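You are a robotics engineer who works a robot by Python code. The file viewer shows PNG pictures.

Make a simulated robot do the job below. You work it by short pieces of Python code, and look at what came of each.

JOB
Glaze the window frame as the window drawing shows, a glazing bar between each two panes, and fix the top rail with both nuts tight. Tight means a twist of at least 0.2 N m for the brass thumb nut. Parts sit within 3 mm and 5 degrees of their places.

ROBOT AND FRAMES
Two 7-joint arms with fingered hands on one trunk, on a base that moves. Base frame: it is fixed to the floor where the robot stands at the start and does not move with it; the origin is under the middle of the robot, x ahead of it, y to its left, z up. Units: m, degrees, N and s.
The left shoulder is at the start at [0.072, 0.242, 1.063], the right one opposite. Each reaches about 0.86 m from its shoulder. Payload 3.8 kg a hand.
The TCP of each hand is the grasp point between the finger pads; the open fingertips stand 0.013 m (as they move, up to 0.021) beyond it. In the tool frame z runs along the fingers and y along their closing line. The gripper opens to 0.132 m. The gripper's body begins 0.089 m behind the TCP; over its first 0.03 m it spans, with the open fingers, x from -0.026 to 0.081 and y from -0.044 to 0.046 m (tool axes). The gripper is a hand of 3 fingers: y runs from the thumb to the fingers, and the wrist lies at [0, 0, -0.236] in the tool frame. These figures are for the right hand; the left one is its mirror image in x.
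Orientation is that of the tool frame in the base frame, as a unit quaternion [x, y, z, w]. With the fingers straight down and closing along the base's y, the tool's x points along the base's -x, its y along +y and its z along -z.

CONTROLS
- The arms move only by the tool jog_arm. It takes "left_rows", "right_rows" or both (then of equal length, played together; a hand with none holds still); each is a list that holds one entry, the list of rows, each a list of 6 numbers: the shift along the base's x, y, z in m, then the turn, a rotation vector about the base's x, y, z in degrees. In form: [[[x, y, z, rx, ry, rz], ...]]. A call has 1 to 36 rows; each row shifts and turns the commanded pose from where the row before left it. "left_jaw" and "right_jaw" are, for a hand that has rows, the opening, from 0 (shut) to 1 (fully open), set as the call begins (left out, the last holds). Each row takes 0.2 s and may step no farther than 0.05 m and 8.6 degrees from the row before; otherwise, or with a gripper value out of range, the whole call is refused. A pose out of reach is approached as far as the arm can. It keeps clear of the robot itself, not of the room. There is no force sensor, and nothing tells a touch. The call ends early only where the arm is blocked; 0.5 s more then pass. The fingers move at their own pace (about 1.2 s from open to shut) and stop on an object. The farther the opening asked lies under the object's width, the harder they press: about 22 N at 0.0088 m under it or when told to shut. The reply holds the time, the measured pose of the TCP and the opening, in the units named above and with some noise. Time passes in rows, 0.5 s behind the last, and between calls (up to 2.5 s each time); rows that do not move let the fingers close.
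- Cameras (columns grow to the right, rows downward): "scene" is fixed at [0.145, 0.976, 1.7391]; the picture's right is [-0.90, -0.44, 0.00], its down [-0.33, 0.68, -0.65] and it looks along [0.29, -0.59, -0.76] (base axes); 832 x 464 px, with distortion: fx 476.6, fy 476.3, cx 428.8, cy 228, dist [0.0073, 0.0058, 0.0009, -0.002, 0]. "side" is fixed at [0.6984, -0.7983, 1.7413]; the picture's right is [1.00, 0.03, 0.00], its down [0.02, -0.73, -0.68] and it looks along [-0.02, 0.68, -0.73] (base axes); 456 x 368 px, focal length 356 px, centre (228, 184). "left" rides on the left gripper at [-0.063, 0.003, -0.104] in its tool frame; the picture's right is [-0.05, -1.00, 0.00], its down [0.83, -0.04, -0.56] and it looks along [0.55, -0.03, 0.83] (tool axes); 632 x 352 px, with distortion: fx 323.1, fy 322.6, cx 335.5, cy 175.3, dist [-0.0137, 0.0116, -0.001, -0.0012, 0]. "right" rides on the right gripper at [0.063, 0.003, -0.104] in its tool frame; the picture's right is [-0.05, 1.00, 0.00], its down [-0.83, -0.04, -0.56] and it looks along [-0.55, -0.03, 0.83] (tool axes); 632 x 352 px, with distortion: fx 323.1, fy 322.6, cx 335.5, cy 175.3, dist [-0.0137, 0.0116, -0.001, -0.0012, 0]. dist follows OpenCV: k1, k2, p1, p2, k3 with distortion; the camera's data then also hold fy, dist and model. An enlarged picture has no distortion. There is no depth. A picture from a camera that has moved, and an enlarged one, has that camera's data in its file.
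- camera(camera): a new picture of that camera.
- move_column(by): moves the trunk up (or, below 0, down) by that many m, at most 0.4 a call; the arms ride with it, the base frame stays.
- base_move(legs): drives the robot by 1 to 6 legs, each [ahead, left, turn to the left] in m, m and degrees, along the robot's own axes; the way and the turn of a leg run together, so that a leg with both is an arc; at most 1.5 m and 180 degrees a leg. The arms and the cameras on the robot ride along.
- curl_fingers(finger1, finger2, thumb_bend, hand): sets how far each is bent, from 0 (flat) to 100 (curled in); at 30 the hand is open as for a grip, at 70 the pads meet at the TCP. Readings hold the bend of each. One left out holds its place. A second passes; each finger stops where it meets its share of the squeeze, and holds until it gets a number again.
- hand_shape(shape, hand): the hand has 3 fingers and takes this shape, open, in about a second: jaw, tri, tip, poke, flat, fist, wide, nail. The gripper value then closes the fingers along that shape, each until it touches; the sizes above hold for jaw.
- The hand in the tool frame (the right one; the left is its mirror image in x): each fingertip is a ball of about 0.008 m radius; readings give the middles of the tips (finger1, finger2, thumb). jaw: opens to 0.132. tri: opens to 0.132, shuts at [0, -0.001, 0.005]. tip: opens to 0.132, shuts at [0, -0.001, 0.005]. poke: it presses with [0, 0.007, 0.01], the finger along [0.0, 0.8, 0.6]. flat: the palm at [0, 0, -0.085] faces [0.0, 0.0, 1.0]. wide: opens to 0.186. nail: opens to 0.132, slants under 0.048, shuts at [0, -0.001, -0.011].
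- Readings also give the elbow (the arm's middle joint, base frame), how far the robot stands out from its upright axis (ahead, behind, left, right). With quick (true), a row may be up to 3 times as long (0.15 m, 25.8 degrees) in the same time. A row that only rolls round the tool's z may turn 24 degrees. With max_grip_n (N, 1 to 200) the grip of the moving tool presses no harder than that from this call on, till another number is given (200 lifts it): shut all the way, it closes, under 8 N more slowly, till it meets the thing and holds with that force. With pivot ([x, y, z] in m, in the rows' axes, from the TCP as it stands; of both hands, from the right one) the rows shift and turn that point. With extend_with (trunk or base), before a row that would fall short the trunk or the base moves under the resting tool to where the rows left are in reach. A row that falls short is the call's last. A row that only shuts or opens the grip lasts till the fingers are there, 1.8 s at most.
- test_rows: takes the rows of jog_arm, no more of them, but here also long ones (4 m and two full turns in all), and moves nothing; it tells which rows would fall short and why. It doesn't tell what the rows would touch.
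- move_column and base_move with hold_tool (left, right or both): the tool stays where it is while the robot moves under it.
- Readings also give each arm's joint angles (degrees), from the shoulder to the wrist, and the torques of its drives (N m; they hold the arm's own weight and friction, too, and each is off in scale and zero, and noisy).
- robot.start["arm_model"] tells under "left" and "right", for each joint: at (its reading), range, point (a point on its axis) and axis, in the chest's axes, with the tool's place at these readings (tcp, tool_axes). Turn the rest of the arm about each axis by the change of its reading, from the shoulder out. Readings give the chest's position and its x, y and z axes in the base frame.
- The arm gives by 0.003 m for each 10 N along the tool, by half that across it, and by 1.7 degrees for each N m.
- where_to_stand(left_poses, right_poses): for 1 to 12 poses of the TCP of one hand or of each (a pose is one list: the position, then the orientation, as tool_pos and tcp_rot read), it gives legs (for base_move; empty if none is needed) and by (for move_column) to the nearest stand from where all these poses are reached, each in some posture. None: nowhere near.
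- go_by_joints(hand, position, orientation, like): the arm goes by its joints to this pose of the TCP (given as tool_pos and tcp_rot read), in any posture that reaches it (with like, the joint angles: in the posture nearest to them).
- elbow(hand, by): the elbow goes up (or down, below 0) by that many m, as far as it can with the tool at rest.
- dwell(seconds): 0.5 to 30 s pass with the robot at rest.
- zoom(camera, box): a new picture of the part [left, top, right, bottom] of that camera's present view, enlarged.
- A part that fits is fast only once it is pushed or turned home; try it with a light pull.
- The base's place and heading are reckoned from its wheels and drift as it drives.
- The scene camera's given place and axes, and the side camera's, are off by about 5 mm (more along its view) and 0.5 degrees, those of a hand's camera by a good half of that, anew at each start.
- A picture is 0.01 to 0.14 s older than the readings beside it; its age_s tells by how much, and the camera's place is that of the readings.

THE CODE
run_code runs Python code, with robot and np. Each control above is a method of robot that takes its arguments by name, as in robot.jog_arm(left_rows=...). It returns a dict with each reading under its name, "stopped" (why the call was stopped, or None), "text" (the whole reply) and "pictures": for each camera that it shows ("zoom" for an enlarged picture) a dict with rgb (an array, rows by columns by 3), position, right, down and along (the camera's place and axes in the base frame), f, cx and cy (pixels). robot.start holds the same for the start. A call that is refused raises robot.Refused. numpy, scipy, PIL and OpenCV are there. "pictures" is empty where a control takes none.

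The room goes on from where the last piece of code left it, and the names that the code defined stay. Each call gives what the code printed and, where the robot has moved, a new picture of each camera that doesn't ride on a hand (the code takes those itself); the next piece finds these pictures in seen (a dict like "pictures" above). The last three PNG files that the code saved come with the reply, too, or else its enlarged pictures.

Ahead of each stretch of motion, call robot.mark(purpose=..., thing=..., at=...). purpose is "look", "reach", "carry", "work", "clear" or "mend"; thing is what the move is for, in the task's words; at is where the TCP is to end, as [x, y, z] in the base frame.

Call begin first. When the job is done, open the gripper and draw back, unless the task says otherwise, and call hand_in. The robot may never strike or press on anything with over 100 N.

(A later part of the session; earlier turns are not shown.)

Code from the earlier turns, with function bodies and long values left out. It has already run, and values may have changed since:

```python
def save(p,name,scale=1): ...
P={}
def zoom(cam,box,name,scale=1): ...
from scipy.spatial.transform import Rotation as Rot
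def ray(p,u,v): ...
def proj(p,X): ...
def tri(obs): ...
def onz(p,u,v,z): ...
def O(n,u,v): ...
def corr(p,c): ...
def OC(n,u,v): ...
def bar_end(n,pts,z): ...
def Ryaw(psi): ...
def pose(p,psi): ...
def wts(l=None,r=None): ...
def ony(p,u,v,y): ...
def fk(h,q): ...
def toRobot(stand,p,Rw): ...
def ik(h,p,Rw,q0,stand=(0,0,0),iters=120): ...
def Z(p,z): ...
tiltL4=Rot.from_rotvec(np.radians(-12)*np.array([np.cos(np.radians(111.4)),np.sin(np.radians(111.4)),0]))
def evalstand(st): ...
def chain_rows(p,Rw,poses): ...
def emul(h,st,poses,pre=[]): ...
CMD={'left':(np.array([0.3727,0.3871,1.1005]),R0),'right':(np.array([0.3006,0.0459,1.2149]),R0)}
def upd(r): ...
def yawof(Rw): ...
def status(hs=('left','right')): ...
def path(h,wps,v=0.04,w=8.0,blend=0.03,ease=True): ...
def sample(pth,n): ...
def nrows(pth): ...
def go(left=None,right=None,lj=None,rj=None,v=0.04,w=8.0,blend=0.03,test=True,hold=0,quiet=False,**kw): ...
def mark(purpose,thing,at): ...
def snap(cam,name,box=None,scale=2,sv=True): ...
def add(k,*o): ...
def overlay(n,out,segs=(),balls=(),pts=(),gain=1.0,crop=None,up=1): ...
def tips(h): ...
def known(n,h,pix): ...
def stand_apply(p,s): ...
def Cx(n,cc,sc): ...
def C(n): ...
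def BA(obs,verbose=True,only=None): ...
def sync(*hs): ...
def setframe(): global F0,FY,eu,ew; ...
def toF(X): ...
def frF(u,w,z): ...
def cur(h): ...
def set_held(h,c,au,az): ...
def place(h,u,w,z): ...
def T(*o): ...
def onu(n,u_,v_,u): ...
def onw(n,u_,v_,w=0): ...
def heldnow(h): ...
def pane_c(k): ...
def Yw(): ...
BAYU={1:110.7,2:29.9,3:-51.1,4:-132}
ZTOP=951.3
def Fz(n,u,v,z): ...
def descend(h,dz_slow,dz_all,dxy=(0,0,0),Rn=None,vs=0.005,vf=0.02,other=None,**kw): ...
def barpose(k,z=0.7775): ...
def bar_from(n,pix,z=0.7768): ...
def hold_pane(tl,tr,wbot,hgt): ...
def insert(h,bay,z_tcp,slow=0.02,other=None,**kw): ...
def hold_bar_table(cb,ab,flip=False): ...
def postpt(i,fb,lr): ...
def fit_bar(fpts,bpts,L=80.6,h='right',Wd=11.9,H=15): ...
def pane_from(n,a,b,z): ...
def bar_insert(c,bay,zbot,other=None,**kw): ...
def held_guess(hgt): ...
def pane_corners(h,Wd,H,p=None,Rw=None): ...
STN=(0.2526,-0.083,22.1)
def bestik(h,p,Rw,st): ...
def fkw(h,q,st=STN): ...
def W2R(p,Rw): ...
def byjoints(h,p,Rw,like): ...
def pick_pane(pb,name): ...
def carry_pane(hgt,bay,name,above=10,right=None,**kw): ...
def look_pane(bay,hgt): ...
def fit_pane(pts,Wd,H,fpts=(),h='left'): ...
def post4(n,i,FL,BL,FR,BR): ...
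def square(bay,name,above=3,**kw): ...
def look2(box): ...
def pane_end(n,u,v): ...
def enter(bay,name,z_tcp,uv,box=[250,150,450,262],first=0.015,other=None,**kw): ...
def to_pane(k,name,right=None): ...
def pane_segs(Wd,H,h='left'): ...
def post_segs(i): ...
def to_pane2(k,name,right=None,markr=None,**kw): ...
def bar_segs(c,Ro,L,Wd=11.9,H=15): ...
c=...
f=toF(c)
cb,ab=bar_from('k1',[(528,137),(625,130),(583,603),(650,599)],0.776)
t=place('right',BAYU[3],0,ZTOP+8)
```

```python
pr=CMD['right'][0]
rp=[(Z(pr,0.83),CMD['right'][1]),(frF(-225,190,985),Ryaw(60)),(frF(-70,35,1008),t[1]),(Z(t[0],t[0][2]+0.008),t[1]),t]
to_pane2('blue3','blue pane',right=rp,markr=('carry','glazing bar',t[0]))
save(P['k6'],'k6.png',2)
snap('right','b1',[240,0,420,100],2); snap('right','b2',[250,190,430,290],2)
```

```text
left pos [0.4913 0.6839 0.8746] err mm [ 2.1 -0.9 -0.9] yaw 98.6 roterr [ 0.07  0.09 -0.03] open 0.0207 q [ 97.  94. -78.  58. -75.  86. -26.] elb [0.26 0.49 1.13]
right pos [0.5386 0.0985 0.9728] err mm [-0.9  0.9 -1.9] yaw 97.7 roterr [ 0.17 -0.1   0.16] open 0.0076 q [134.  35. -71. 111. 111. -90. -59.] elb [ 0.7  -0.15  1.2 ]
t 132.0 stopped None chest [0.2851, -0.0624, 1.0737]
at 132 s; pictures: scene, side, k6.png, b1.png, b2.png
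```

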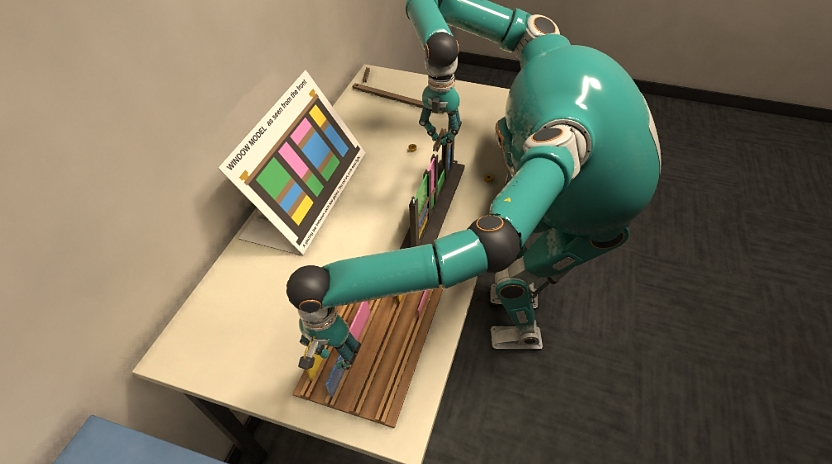

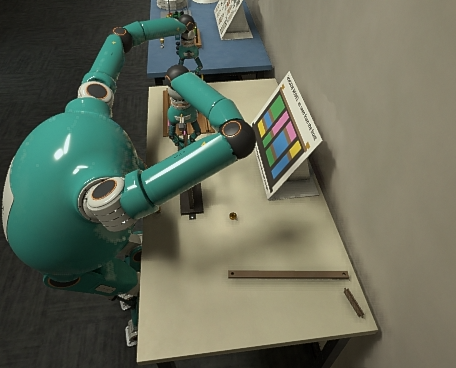

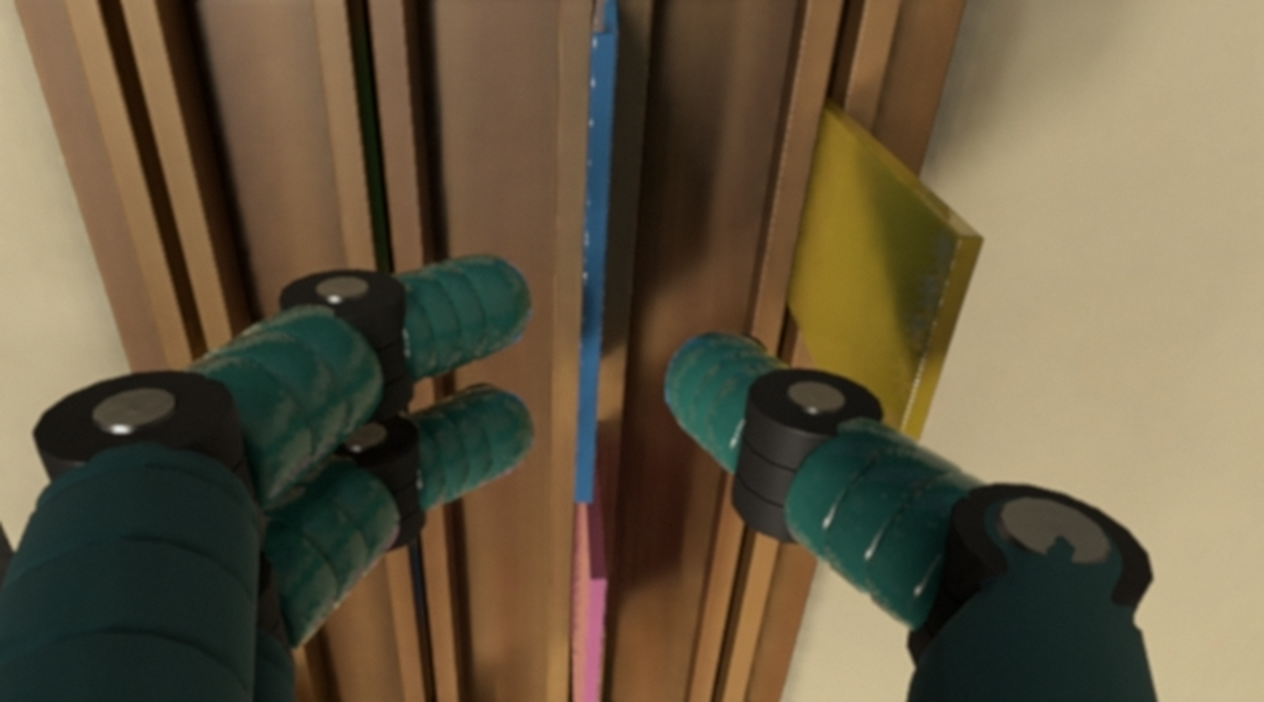

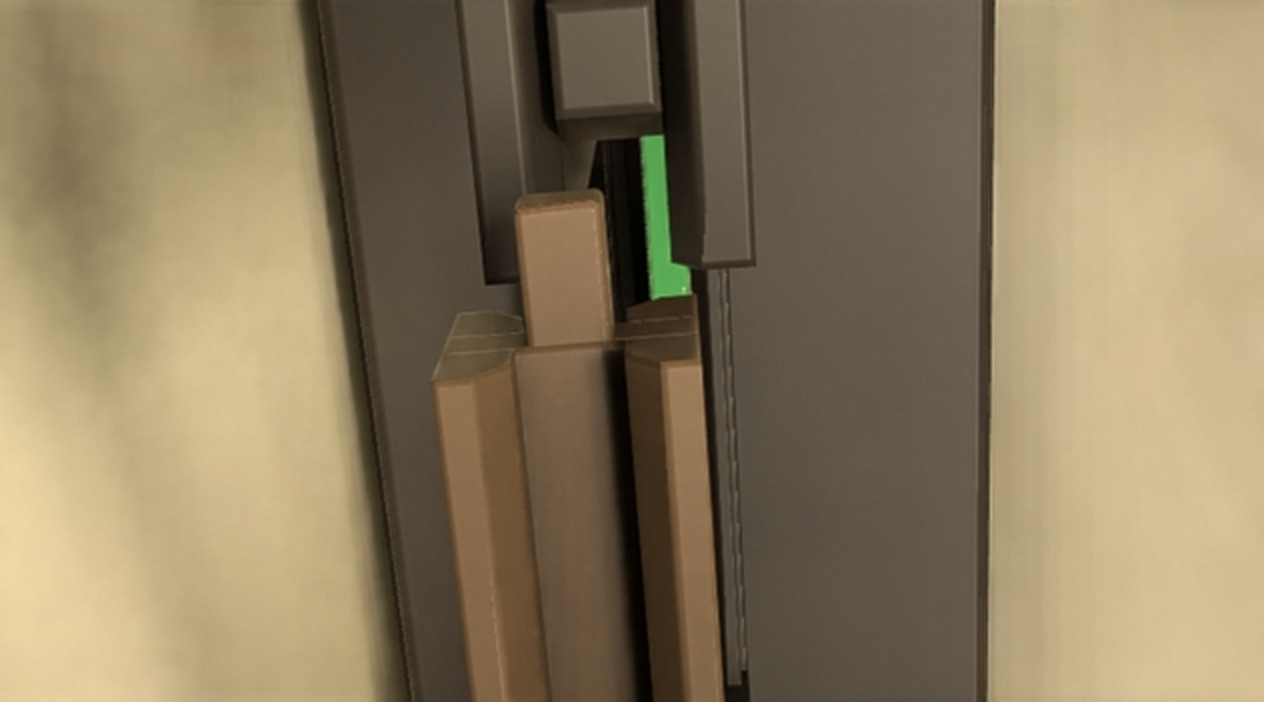

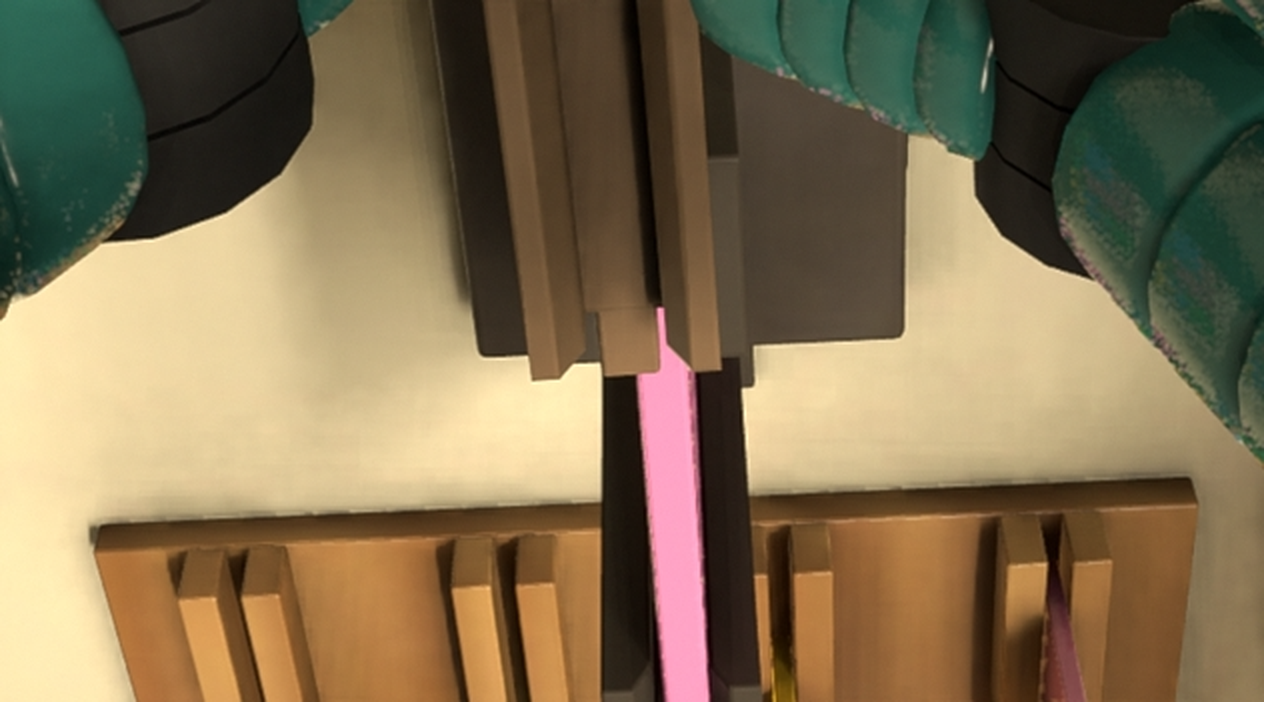

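```python
snap('scene','s1',[410,105,480,185],1.5,sv=False)
fp=[('b1',485,284,postpt(4,'B','L')),('b1',755,265,postpt(4,'F','L')),('b2',737,155,postpt(3,'F','R')),('b2',745,357,postpt(3,'F','L')),('b2',603,690,postpt(2,'B','R')),('b2',760,685,postpt(2,'F','R'))]
bp=[('b1',433,381,(-1,1,1)),('b1',701,361,(-1,-1,1)),('b1',457,314,(-1,1,0)),('b1',696,294,(-1,-1,0)),('b2',532,380,(1,1,1)),('b2',720,370,(1,-1,1))]
c=fit_bar(fp,bp,L=80.6)
overlay('s1','o1.png',bar_segs(c,heldnow('right')[1],80.6)+post_segs(4)+post_segs(3)+[(frF(-113,-6,896.3),frF(-151,-6,896.3),(255,255,0))],gain=1.4)
pb,ap=pane_from('k6',(605,33),(584,501),0.8453)
```

```text
cam shift [ 0.1  0.2 -1.1] rms 0.51
bar bottom centre [-51.64   1.72 957.58] rot(w,u,z) [ 1.36 -0.63  0.59] in tool [-0.7 -1.1 14.1]
pane [0.4895 0.6863 0.8453] len 90.8 ang 98.8
at 132 s; pictures: o1.png
```

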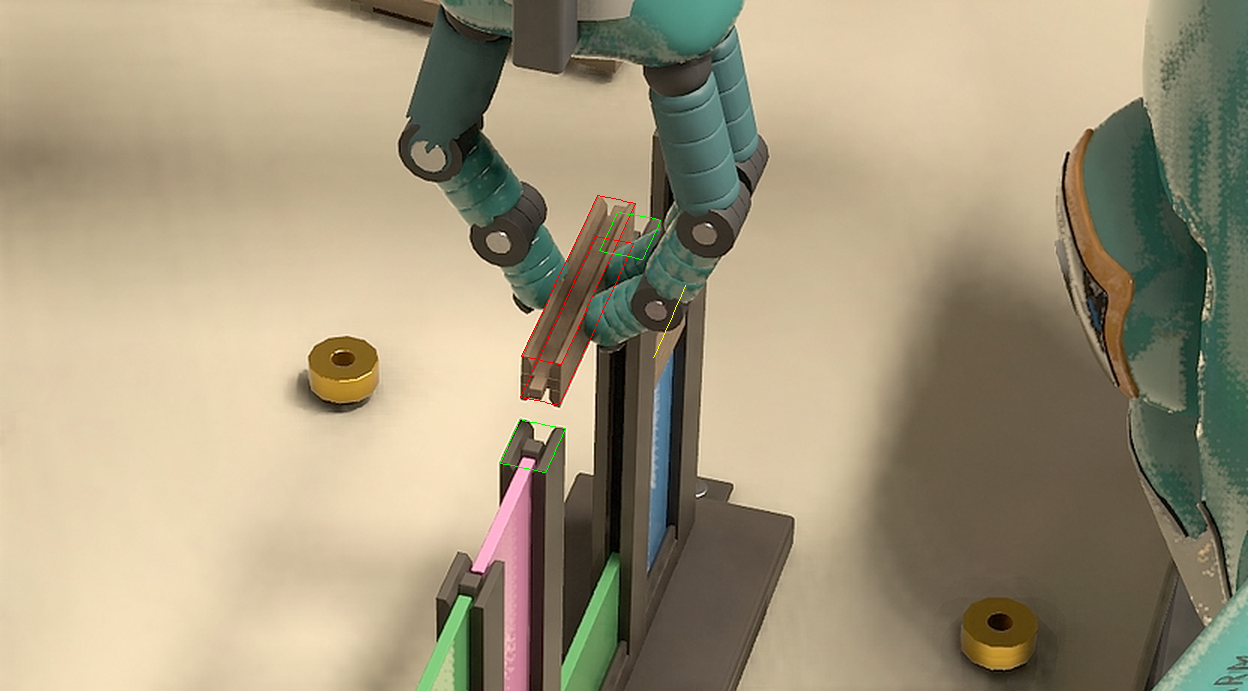

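```python
sync('left'); g=Z(pb,pb[2]-0.008)
mark('carry','glazing bar',Z(CMD['right'][0],0.880))
bar_insert(c,3,866,other=[(g,Yw())])
snap('right','b1',[220,0,450,290],2); snap('scene','s1',[410,105,480,185],1.5)
```

```text
corr 0.535864145870832 -1.7214772185231397
right pos [0.5386 0.0988 0.8821] err mm [ 1.6 -0.2  2. ] yaw 97.7 roterr [-0.01  0.16 -0.08] open 0.0083 q [125.  32. -79. 116.  99. -83. -56.] elb [ 0.71 -0.14  1.15]
left pos [0.4891 0.6885 0.839 ] err mm [-0.4  2.2  1.7] yaw 98.6 roterr [ 0.07  0.09 -0.03] open 0.0207 q [ 92.  93. -79.  58. -73.  80. -27.] elb [0.26 0.5  1.12]
t 134.5 stopped None chest [0.2857, -0.0627, 1.0758]
[12.21, 2.65, 6.63, -0.92, 0.0, -0.15, -0.01]
at 134 s; pictures: scene, side, b1.png, s1.png
```

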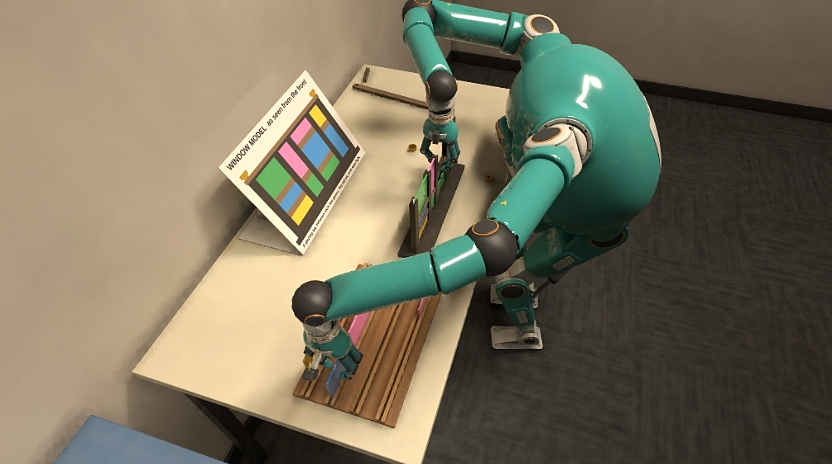

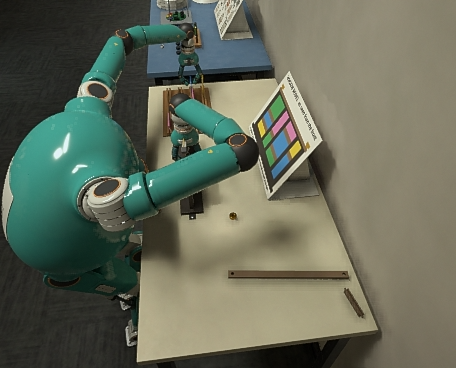

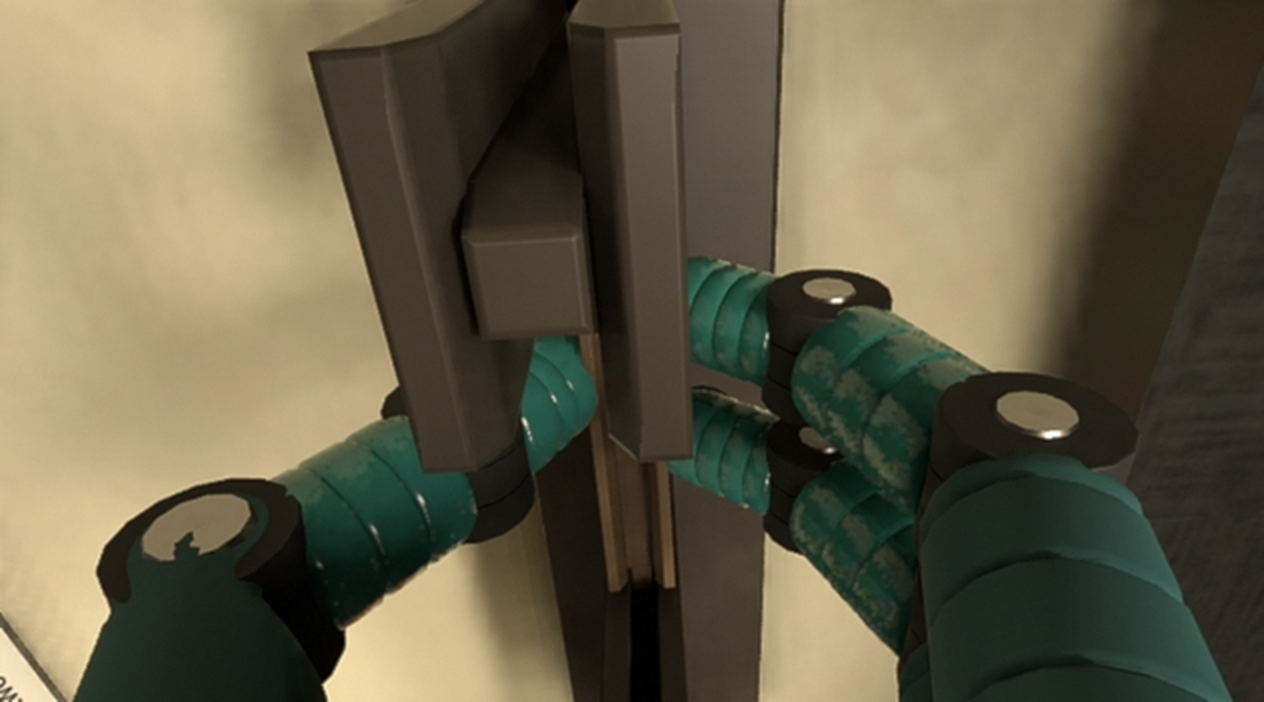

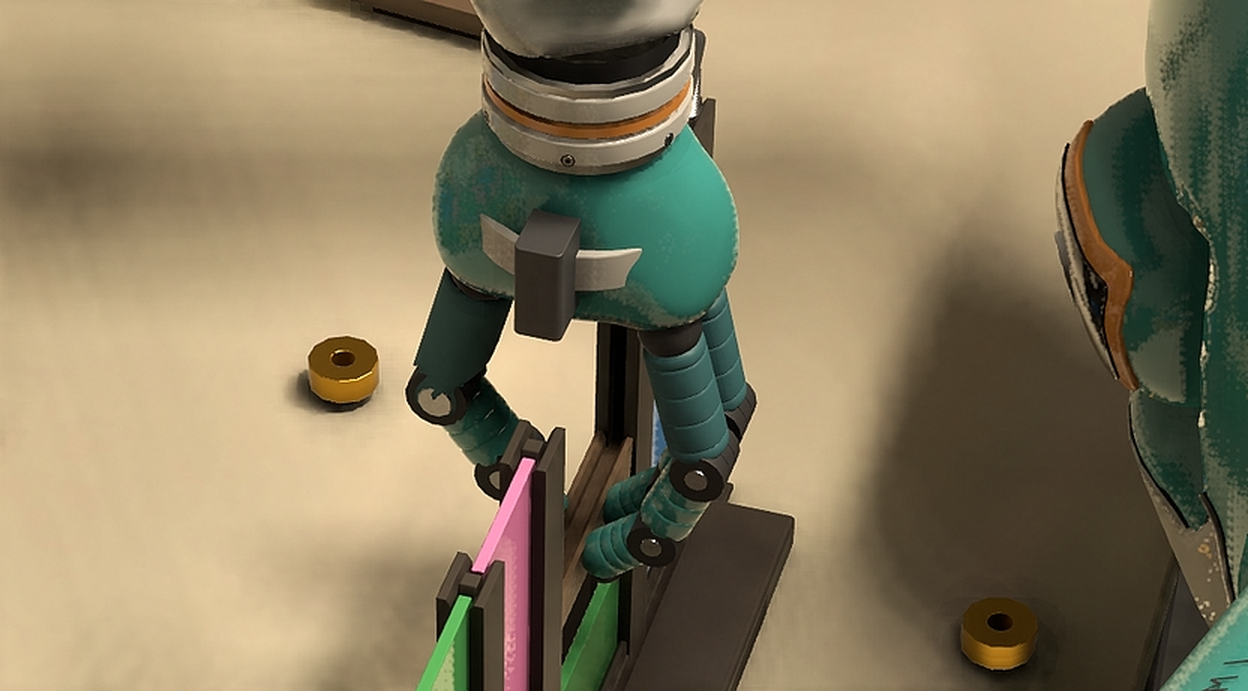

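```python
sync('right'); mark('clear','glazing bar',CMD['right'][0])
go(left=[],right=[],lj=0,rj=0.22,max_grip_n=14)
snap('scene','s1',[410,125,480,205],1.5)
overlay('s1','o1.png',[(frF(-11,-6,835.3),frF(-91,-6,835.3),(255,255,0)),(frF(-11,-6,820.3),frF(-91,-6,820.3),(255,255,0))],gain=1.5)
snap('side','s2',[325,270,385,330],2)
print(tiltL4.as_rotvec(degrees=True))
```

```text
left pos [0.489  0.6886 0.8389] err mm [-0.5  2.3  1.6] yaw 98.6 roterr [ 0.07  0.09 -0.03] open 0.0004 q [ 92.  93. -79.  58. -73.  80. -27.] elb [0.26 0.5  1.12]
right pos [0.5387 0.0988 0.8824] err mm [ 0.1 -0.   0.3] yaw 97.7 roterr [-0.01  0.16 -0.08] open 0.0283 q [125.  32. -79. 116.  99. -83. -56.] elb [ 0.71 -0.14  1.15]
t 136.2 stopped None chest [0.2857, -0.0626, 1.0758]
[  4.3785 -11.1727  -0.    ]
at 136 s; pictures: scene, side, s1.png, o1.png, s2.png
```

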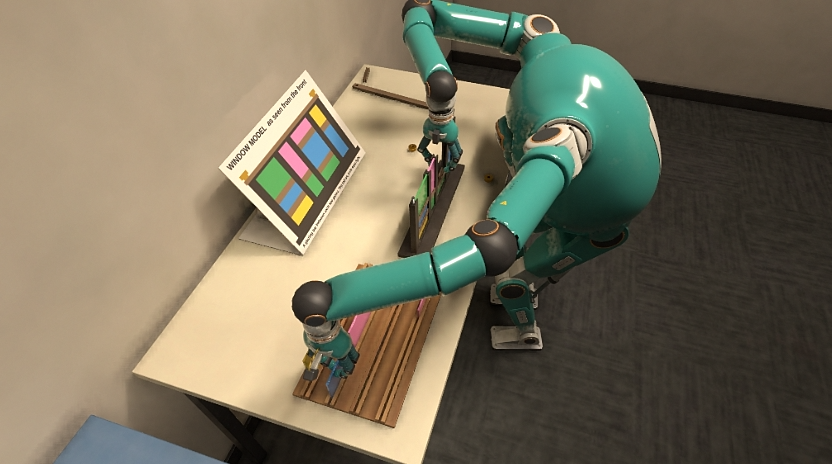

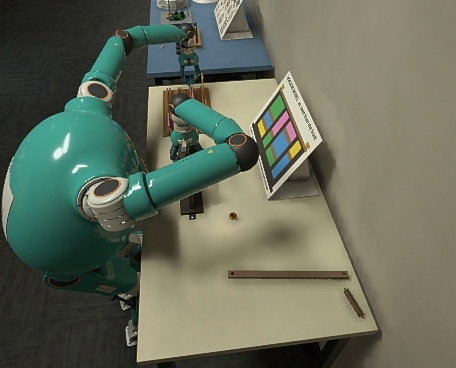

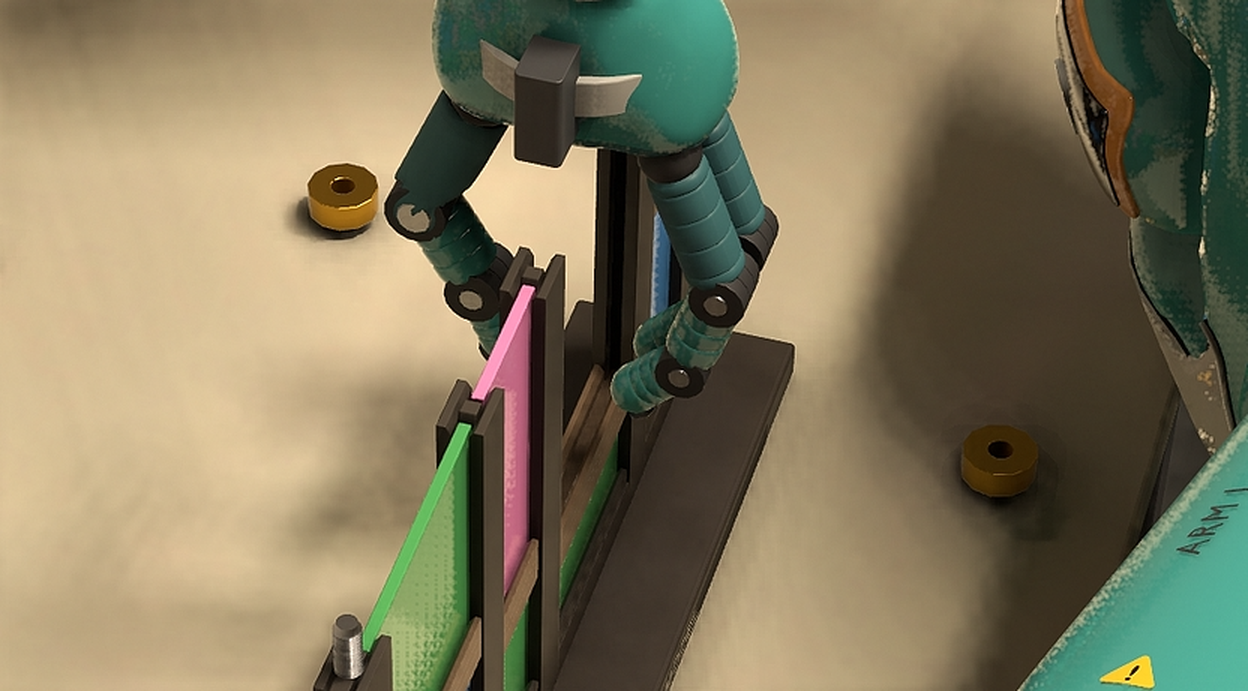

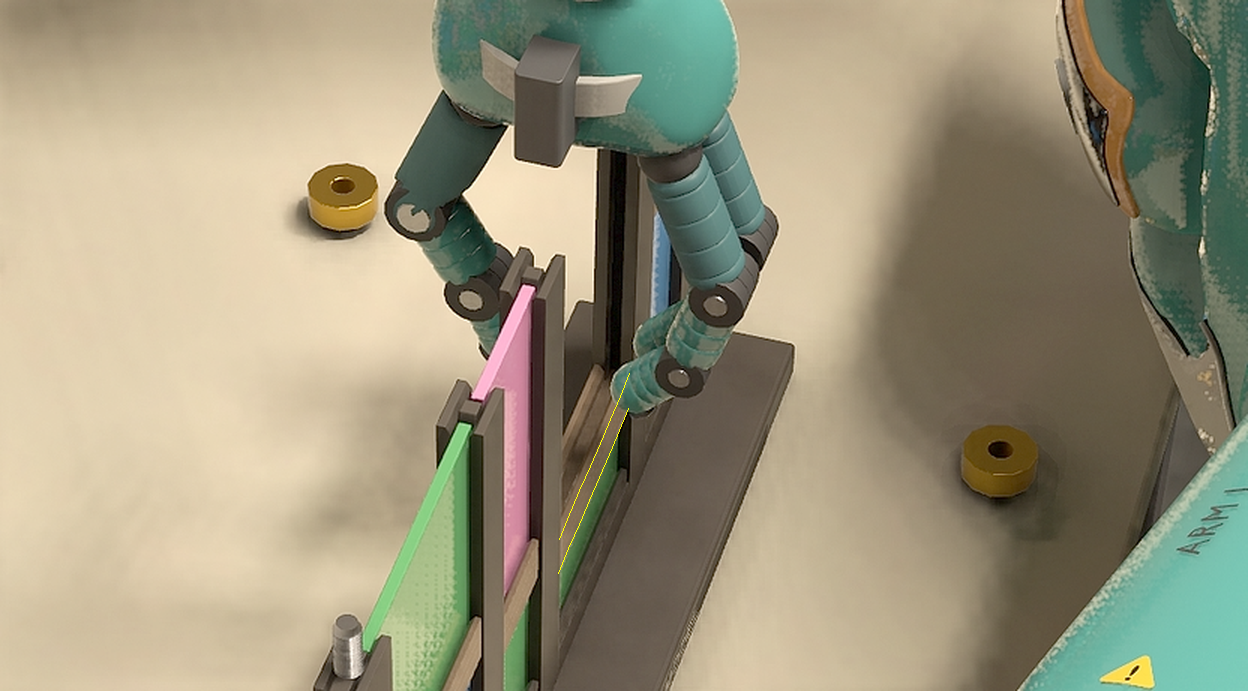

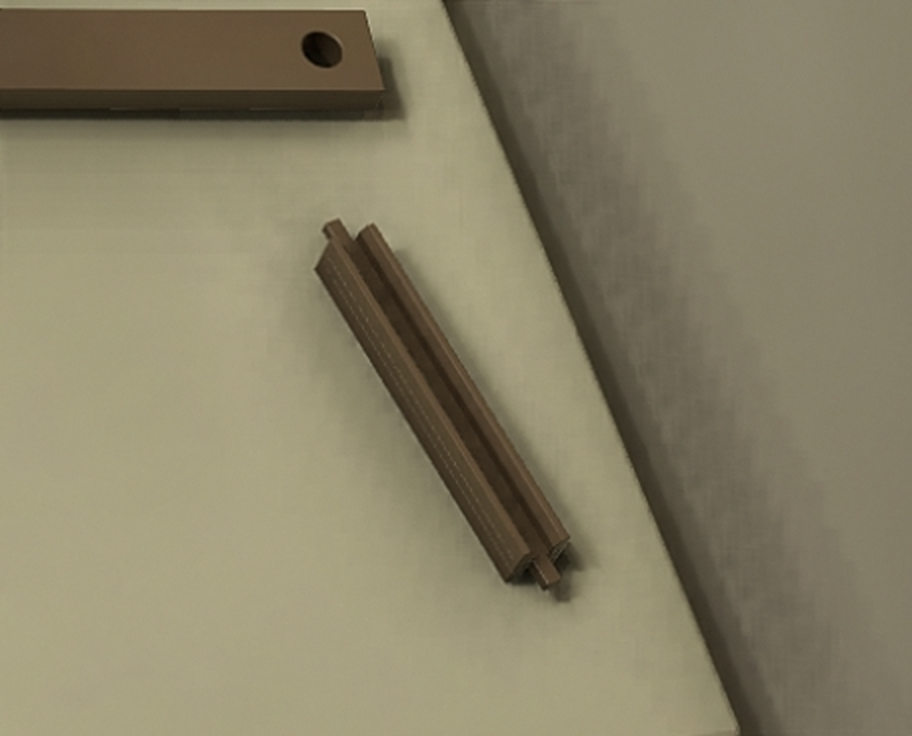

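```python
cb4,ab4=bar_from('s2',[(328,243),(373,225),(524,556),(569,537)],0.776)
e1=onz(*OC('s2',443,0),0.761); e2=onz(*OC('s2',738,730),0.761); print(e1,e2,toF(e1),toF(e2),toF(cb4))
snap('scene','s3',[345,55,405,105],1.5)
print(robot.start['arm_model']['right'])
```

```text
bar [ 1.0479 -0.3465  0.776 ] ang -68.7 len 79.9 wid 12.3
[ 1.0743 -0.2381  0.761 ] [ 1.1009 -0.4178  0.761 ] [-466.0415  479.3274  761.    ] [-647.7554  478.5602  761.    ] [-569.226   436.9232  776.    ]
{'at': [154.48, 34.7, -56.72, 83.76, 130.33, -115.17, 10.57], 'range': [[-66.0, 170.0], [-23.0, 147.0], [-147.0, 147.0], [2.0, 144.0], [-164.0, 164.0], [-115.0, 115.0], [-172.0, 172.0]], 'point': [[0.02, -0.1739, 0.0], [0.0288, -0.2314, 0.0371], [0.0685, -0.2347, 0.1252], [0.1498, -0.2156, 0.3369], [0.1308, -0.1347, 0.3921], [0.062, 0.0454, 0.4538], [0.0868, 0.0454, 0.4047]], 'axis': [[0.0, -0.9553, 0.2955], [0.9024, -0.1273, -0.4116], [0.4109, -0.0332, 0.9111], [-0.8256, -0.4375, 0.3564], [-0.3398, 0.8897, 0.3049], [0.8777, 0.1835, 0.4427], [0.4503, 0.0, -0.8929]], 'slides': [False, False, False, False, False, False, False], 'tcp': [0.1685, 0.0454, 0.2428], 'tool_axes': [[-0.8929, 0.0, -0.4503], [0.0, 1.0, 0.0], [0.4503, 0.0, -0.8929]]}
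at 136 s; pictures: s3.png
```

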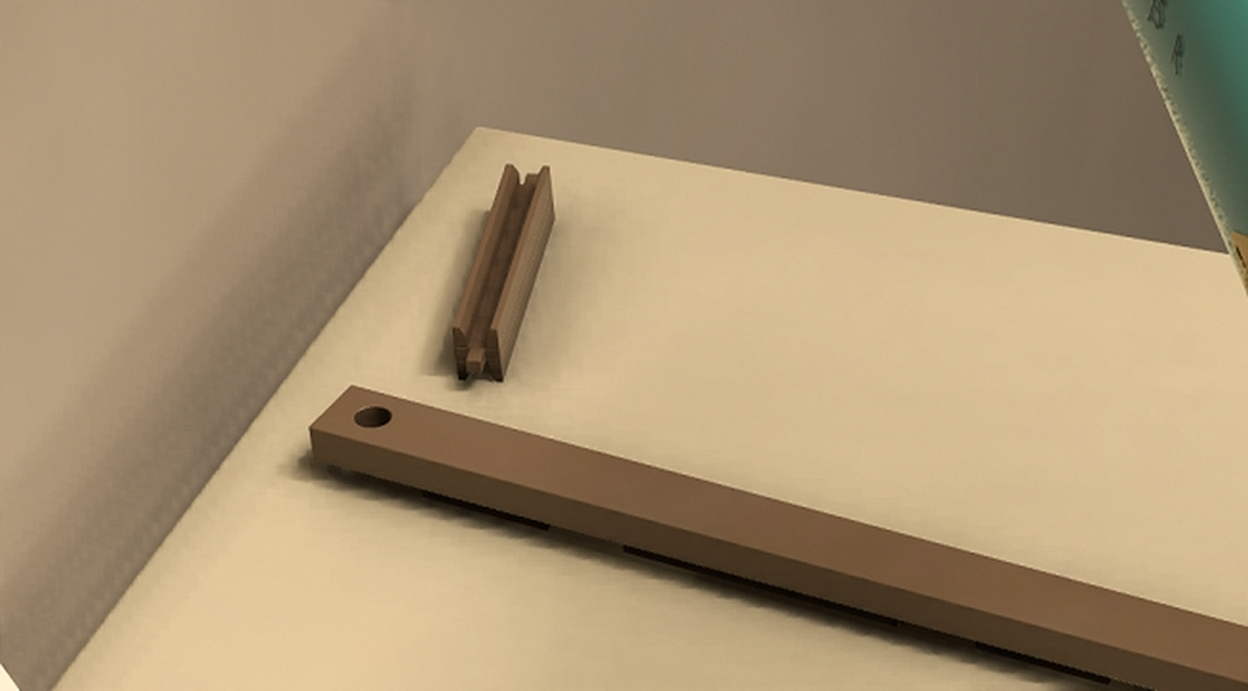

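```python
snap('side','w1',[300,290,420,368],2); snap('scene','w2',[400,0,560,100],1.5); snap('side','w3',[230,40,320,110],2)
```

```text
at 136 s; pictures: w1.png, w2.png, w3.png
```

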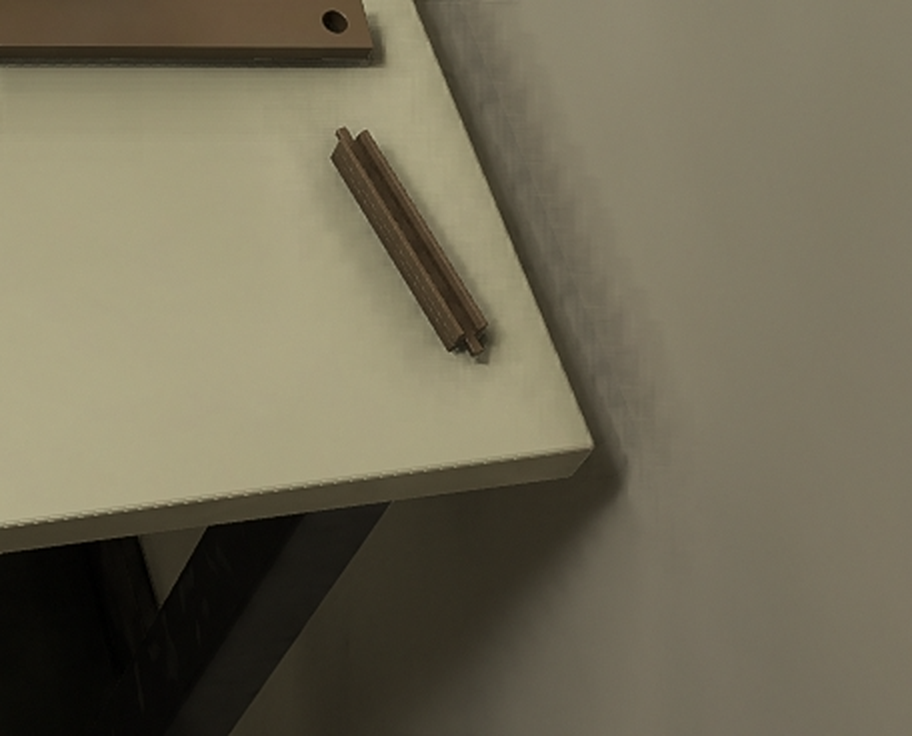

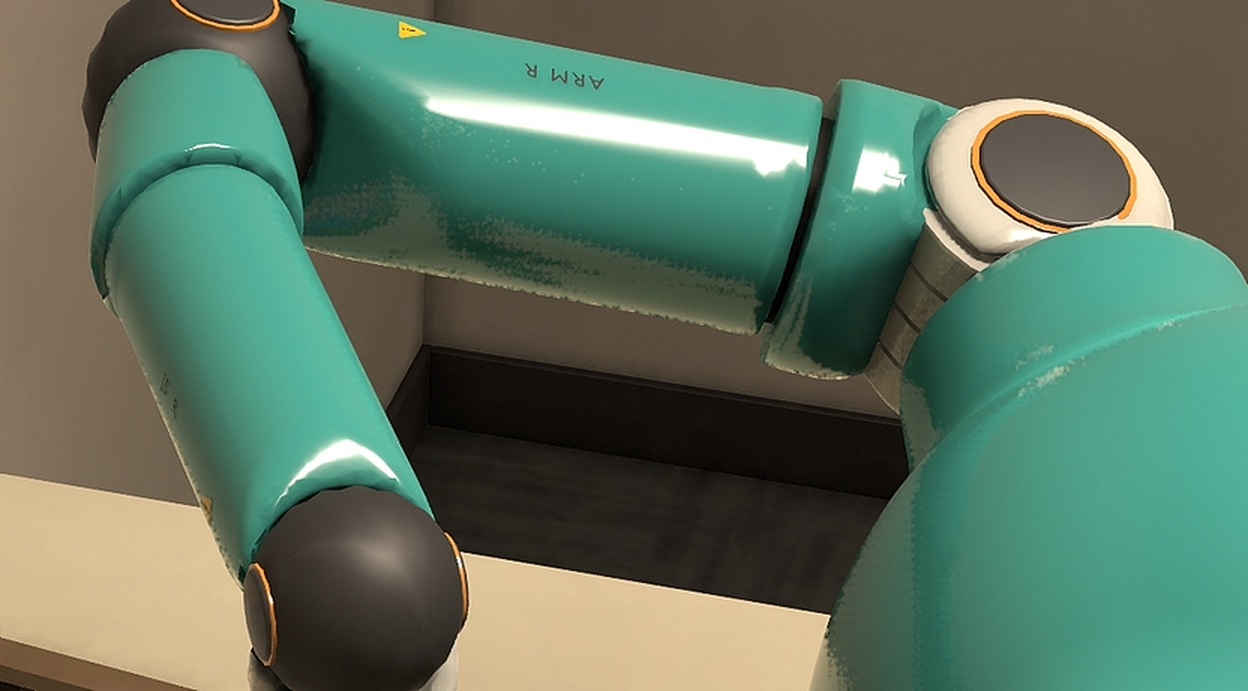

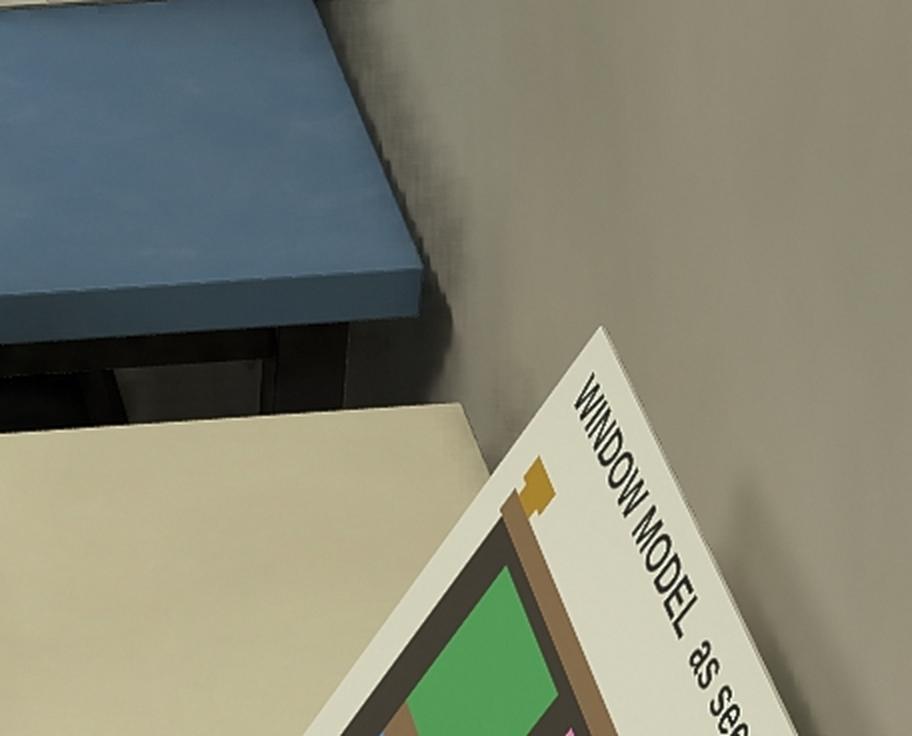

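```python
a=onz(*OC('w2',429,424),0.0); print('skirting foot corner',a,toF(a))
# wall corner line is vertical: its top-of-skirting point
for z in (0.09,0.1,0.11,0.12): print(z,toF(onz(*OC('w2',430,349),z)),toF(onz(*OC('w2',423,344),z)))
for z in (0.09,0.1,0.11): print('side',z,toF(onz(*OC('w1',139,537),z)),toF(onz(*OC('w1',160,606),z)),toF(onz(*OC('w3',113,370),z)))
```

```text
skirting foot corner [ 1.3238 -1.7978  0.    ] [-2045.5256   490.9308     0.    ]
0.09 [-2027.3993   488.0551    90.    ] [-2034.522   497.117    90.   ]
0.1 [-2009.7877   483.5081   100.    ] [-2016.8672   492.515    100.    ]
0.11 [-1992.1761   478.961    110.    ] [-1999.2123   487.913    110.    ]
0.12 [-1974.5645   474.414    120.    ] [-1981.5575   483.311    120.    ]
side 0.09 [-451.0642  500.8645   90.    ] [-490.1202  501.4857   90.    ] [1844.2981  499.3911   90.    ]
side 0.1 [-454.1616  497.9872  100.    ] [-492.9807  498.6046  100.    ] [1827.2786  496.5227  100.    ]
side 0.11 [-457.259   495.1099  110.    ] [-495.8412  495.7236  110.    ] [1810.2591  493.6544  110.    ]
at 136 s; pictures: none, as the robot has not moved
```

```python
cb4b,ab4b=bar_from('s3',[(453,327),(497,330),(507,164),(550,166)],0.776)
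L4=(cb4+cb4b)/2
def tl(deg,ang=-68.7):
    a=np.radians(ang); return Rot.from_rotvec(np.radians(deg)*np.array([np.cos(a),np.sin(a),0]))
print(tl(12).as_rotvec(degrees=True))
pr=CMD['right'][0]
def rpath(T):
    Rg=tl(T)*Ryaw(-68.7); zt=Rg.apply([0,0,1.])
    return [(Z(pr,1.0),CMD['right'][1]),(frF(-200,120,1010),Ryaw(60)),(np.array([0.93,-0.28,0.90]),tl(T)*Ryaw(-50)),(Z(L4,0.778)-zt*0.06,Rg),(Z(L4,0.778)-zt*0.028,Rg),(Z(L4,0.778),Rg)]
for T in (0,4,6,8,10,12):
    try: print(T,end=' '); go(right=rpath(T),test='only')
    except RuntimeError: pass
    print(bestik('right',Z(L4,0.778),tl(T)*Ryaw(-68.7),STN))
```

```text
bar [ 1.0481 -0.3481  0.776 ] ang -69.3 len 80.8 wid 11.9
[  4.359  -11.1803   0.    ]
0 TEST: right hand would fall short: row 27 (row 27: the arm is stretched; short by 0.029 m and 0.0 degrees; the last pose is in reach with the trunk moved by -0.05 m; with extend_with the robot looks for a place from which the rows are in reach)
right fingertips at the last pose, as now bent (base frame): [[1.058, -0.325, 0.772], [1.066, -0.348, 0.773], [1.02, -0.353, 0.774]]
(array([ 93.9836,  60.4266, -60.0632,  22.6109,  85.0806, -85.2133, -16.6825]), np.float64(0.010684119018514928), array([ 0.737 , -0.3397,  1.0425]), np.float64(20.610861710738384))
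4 ok 28
(array([ 94.3756,  62.3578, -67.3332,  24.2312,  93.4866, -79.863 , -16.67  ]), np.float64(5.679443901676217e-16), array([ 0.7352, -0.3485,  1.0453]), np.float64(22.231170682176195))
6 ok 28
(array([ 92.3462,  66.5423, -67.6237,  32.682 ,  94.9102, -77.0726, -12.6848]), np.float64(2.712180367333666e-16), array([ 0.7283, -0.3725,  1.0479]), np.float64(30.68197479994091))
8 ok 28
(array([ 90.73  ,  69.5753, -67.5749,  38.6273,  95.7332, -74.3284, -10.0071]), np.float64(2.883319284357058e-16), array([ 0.7222, -0.3895,  1.0502]), np.float64(36.627270446305694))
10 ok 28
(array([ 89.28  ,  72.0962, -67.456 ,  43.4599,  96.316 , -71.5663,  -7.9015]), np.float64(4.802632445574577e-16), array([ 0.7164, -0.4034,  1.0524]), np.float64(41.459922593305144))
12 ok 28
(array([ 87.9405,  74.3083, -67.3705,  47.6149,  96.7781, -68.7561,  -6.1371]), np.float64(3.9608057764213377e-16), array([ 0.7108, -0.4153,  1.0546]), np.float64(45.61492743971401))
at 136 s; pictures: scene, side
```

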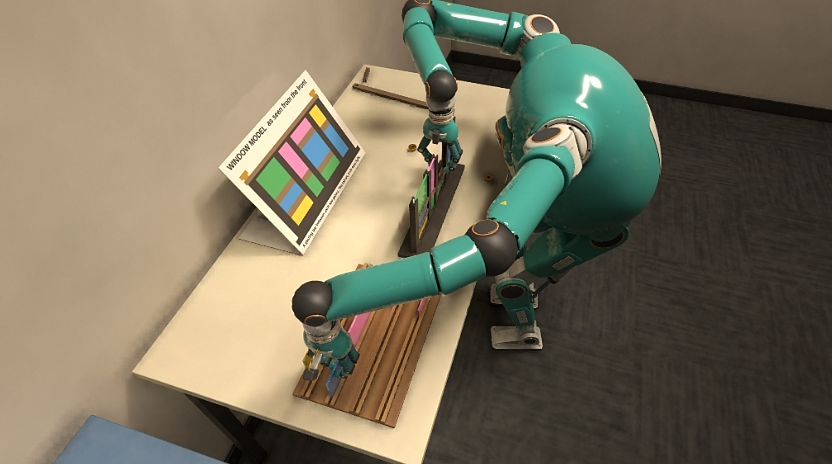

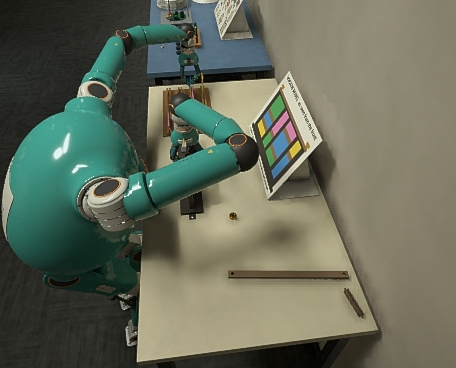

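```python
rp=rpath(6)[:-1]
carry_pane(76,3,'blue pane',right=rp)
snap('right','k1',[170,0,520,280],2)
uv=proj(C('sf'),np.array([frF(-51,0,951),frF(-51,0,1040)])); print(uv)
```

```text
left pos [0.5365 0.1023 1.0321] err mm [-1.5  2.4  2.8] yaw 98.9 roterr [0.27 0.1  0.21] open 0.0001 q [134.  58. -67. 121. -56.  96.  84.] elb [0.44 0.39 1.22]
right pos [ 1.0431 -0.3489  0.8076] err mm [-2.2 -0.6  1.8] yaw -68.7 roterr [ 0.01  0.06 -0.05] open 0.0283 q [100.  71. -85.  37. 107. -75. -12.] elb [ 0.72 -0.38  1.08]
t 142.0 stopped None chest [0.2852, -0.063, 1.0778]
[[185.8041 146.9562]
 [183.3927 125.6577]]
at 142 s; pictures: scene, side, k1.png
```

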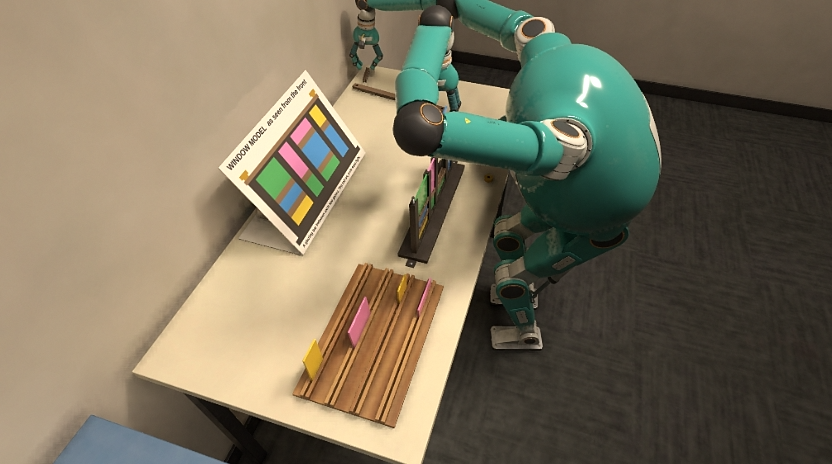

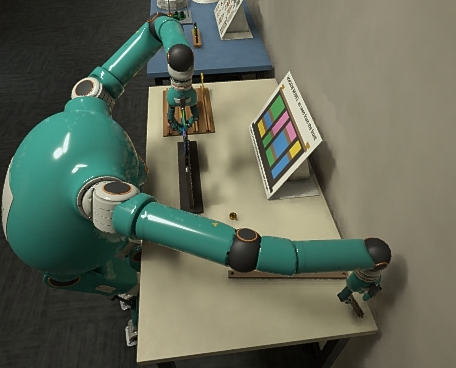

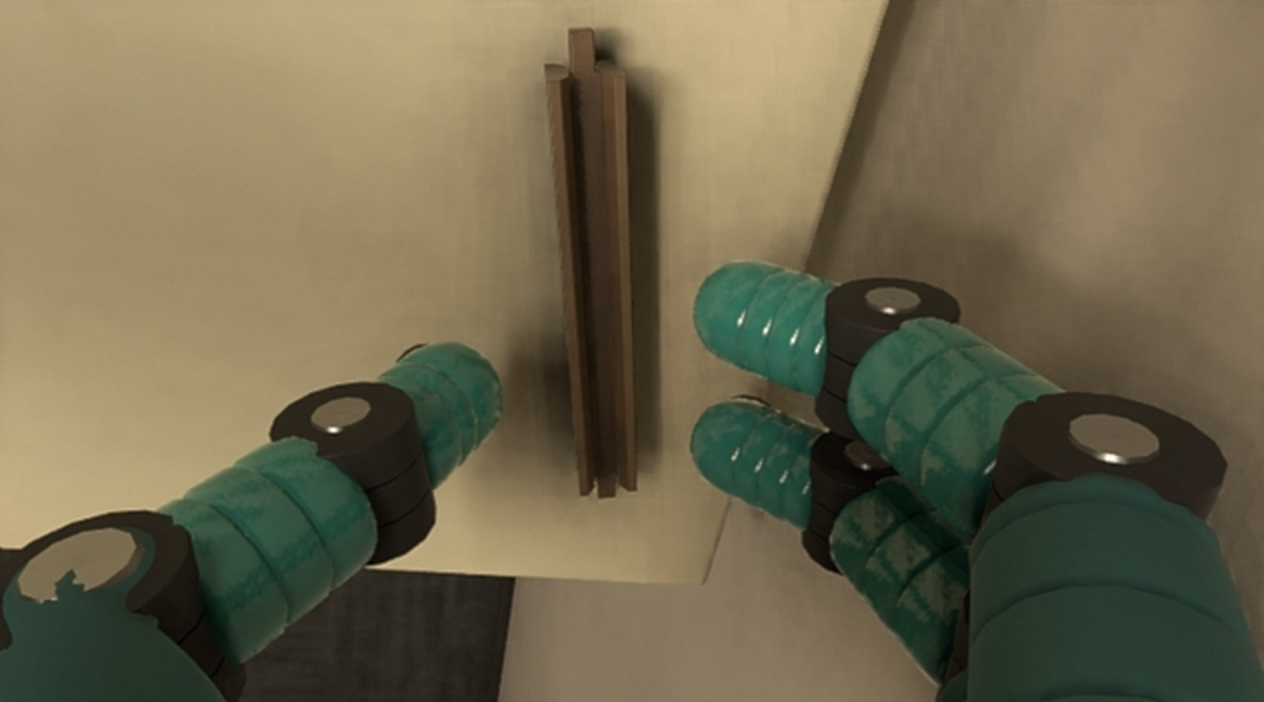

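```python
snap('left','j4',[240,0,440,112],2); snap('left','j5',[250,180,450,292],2); snap('side','j3',[152,104,222,174],2.5)
```

```text
at 142 s; pictures: j4.png, j5.png, j3.png
```

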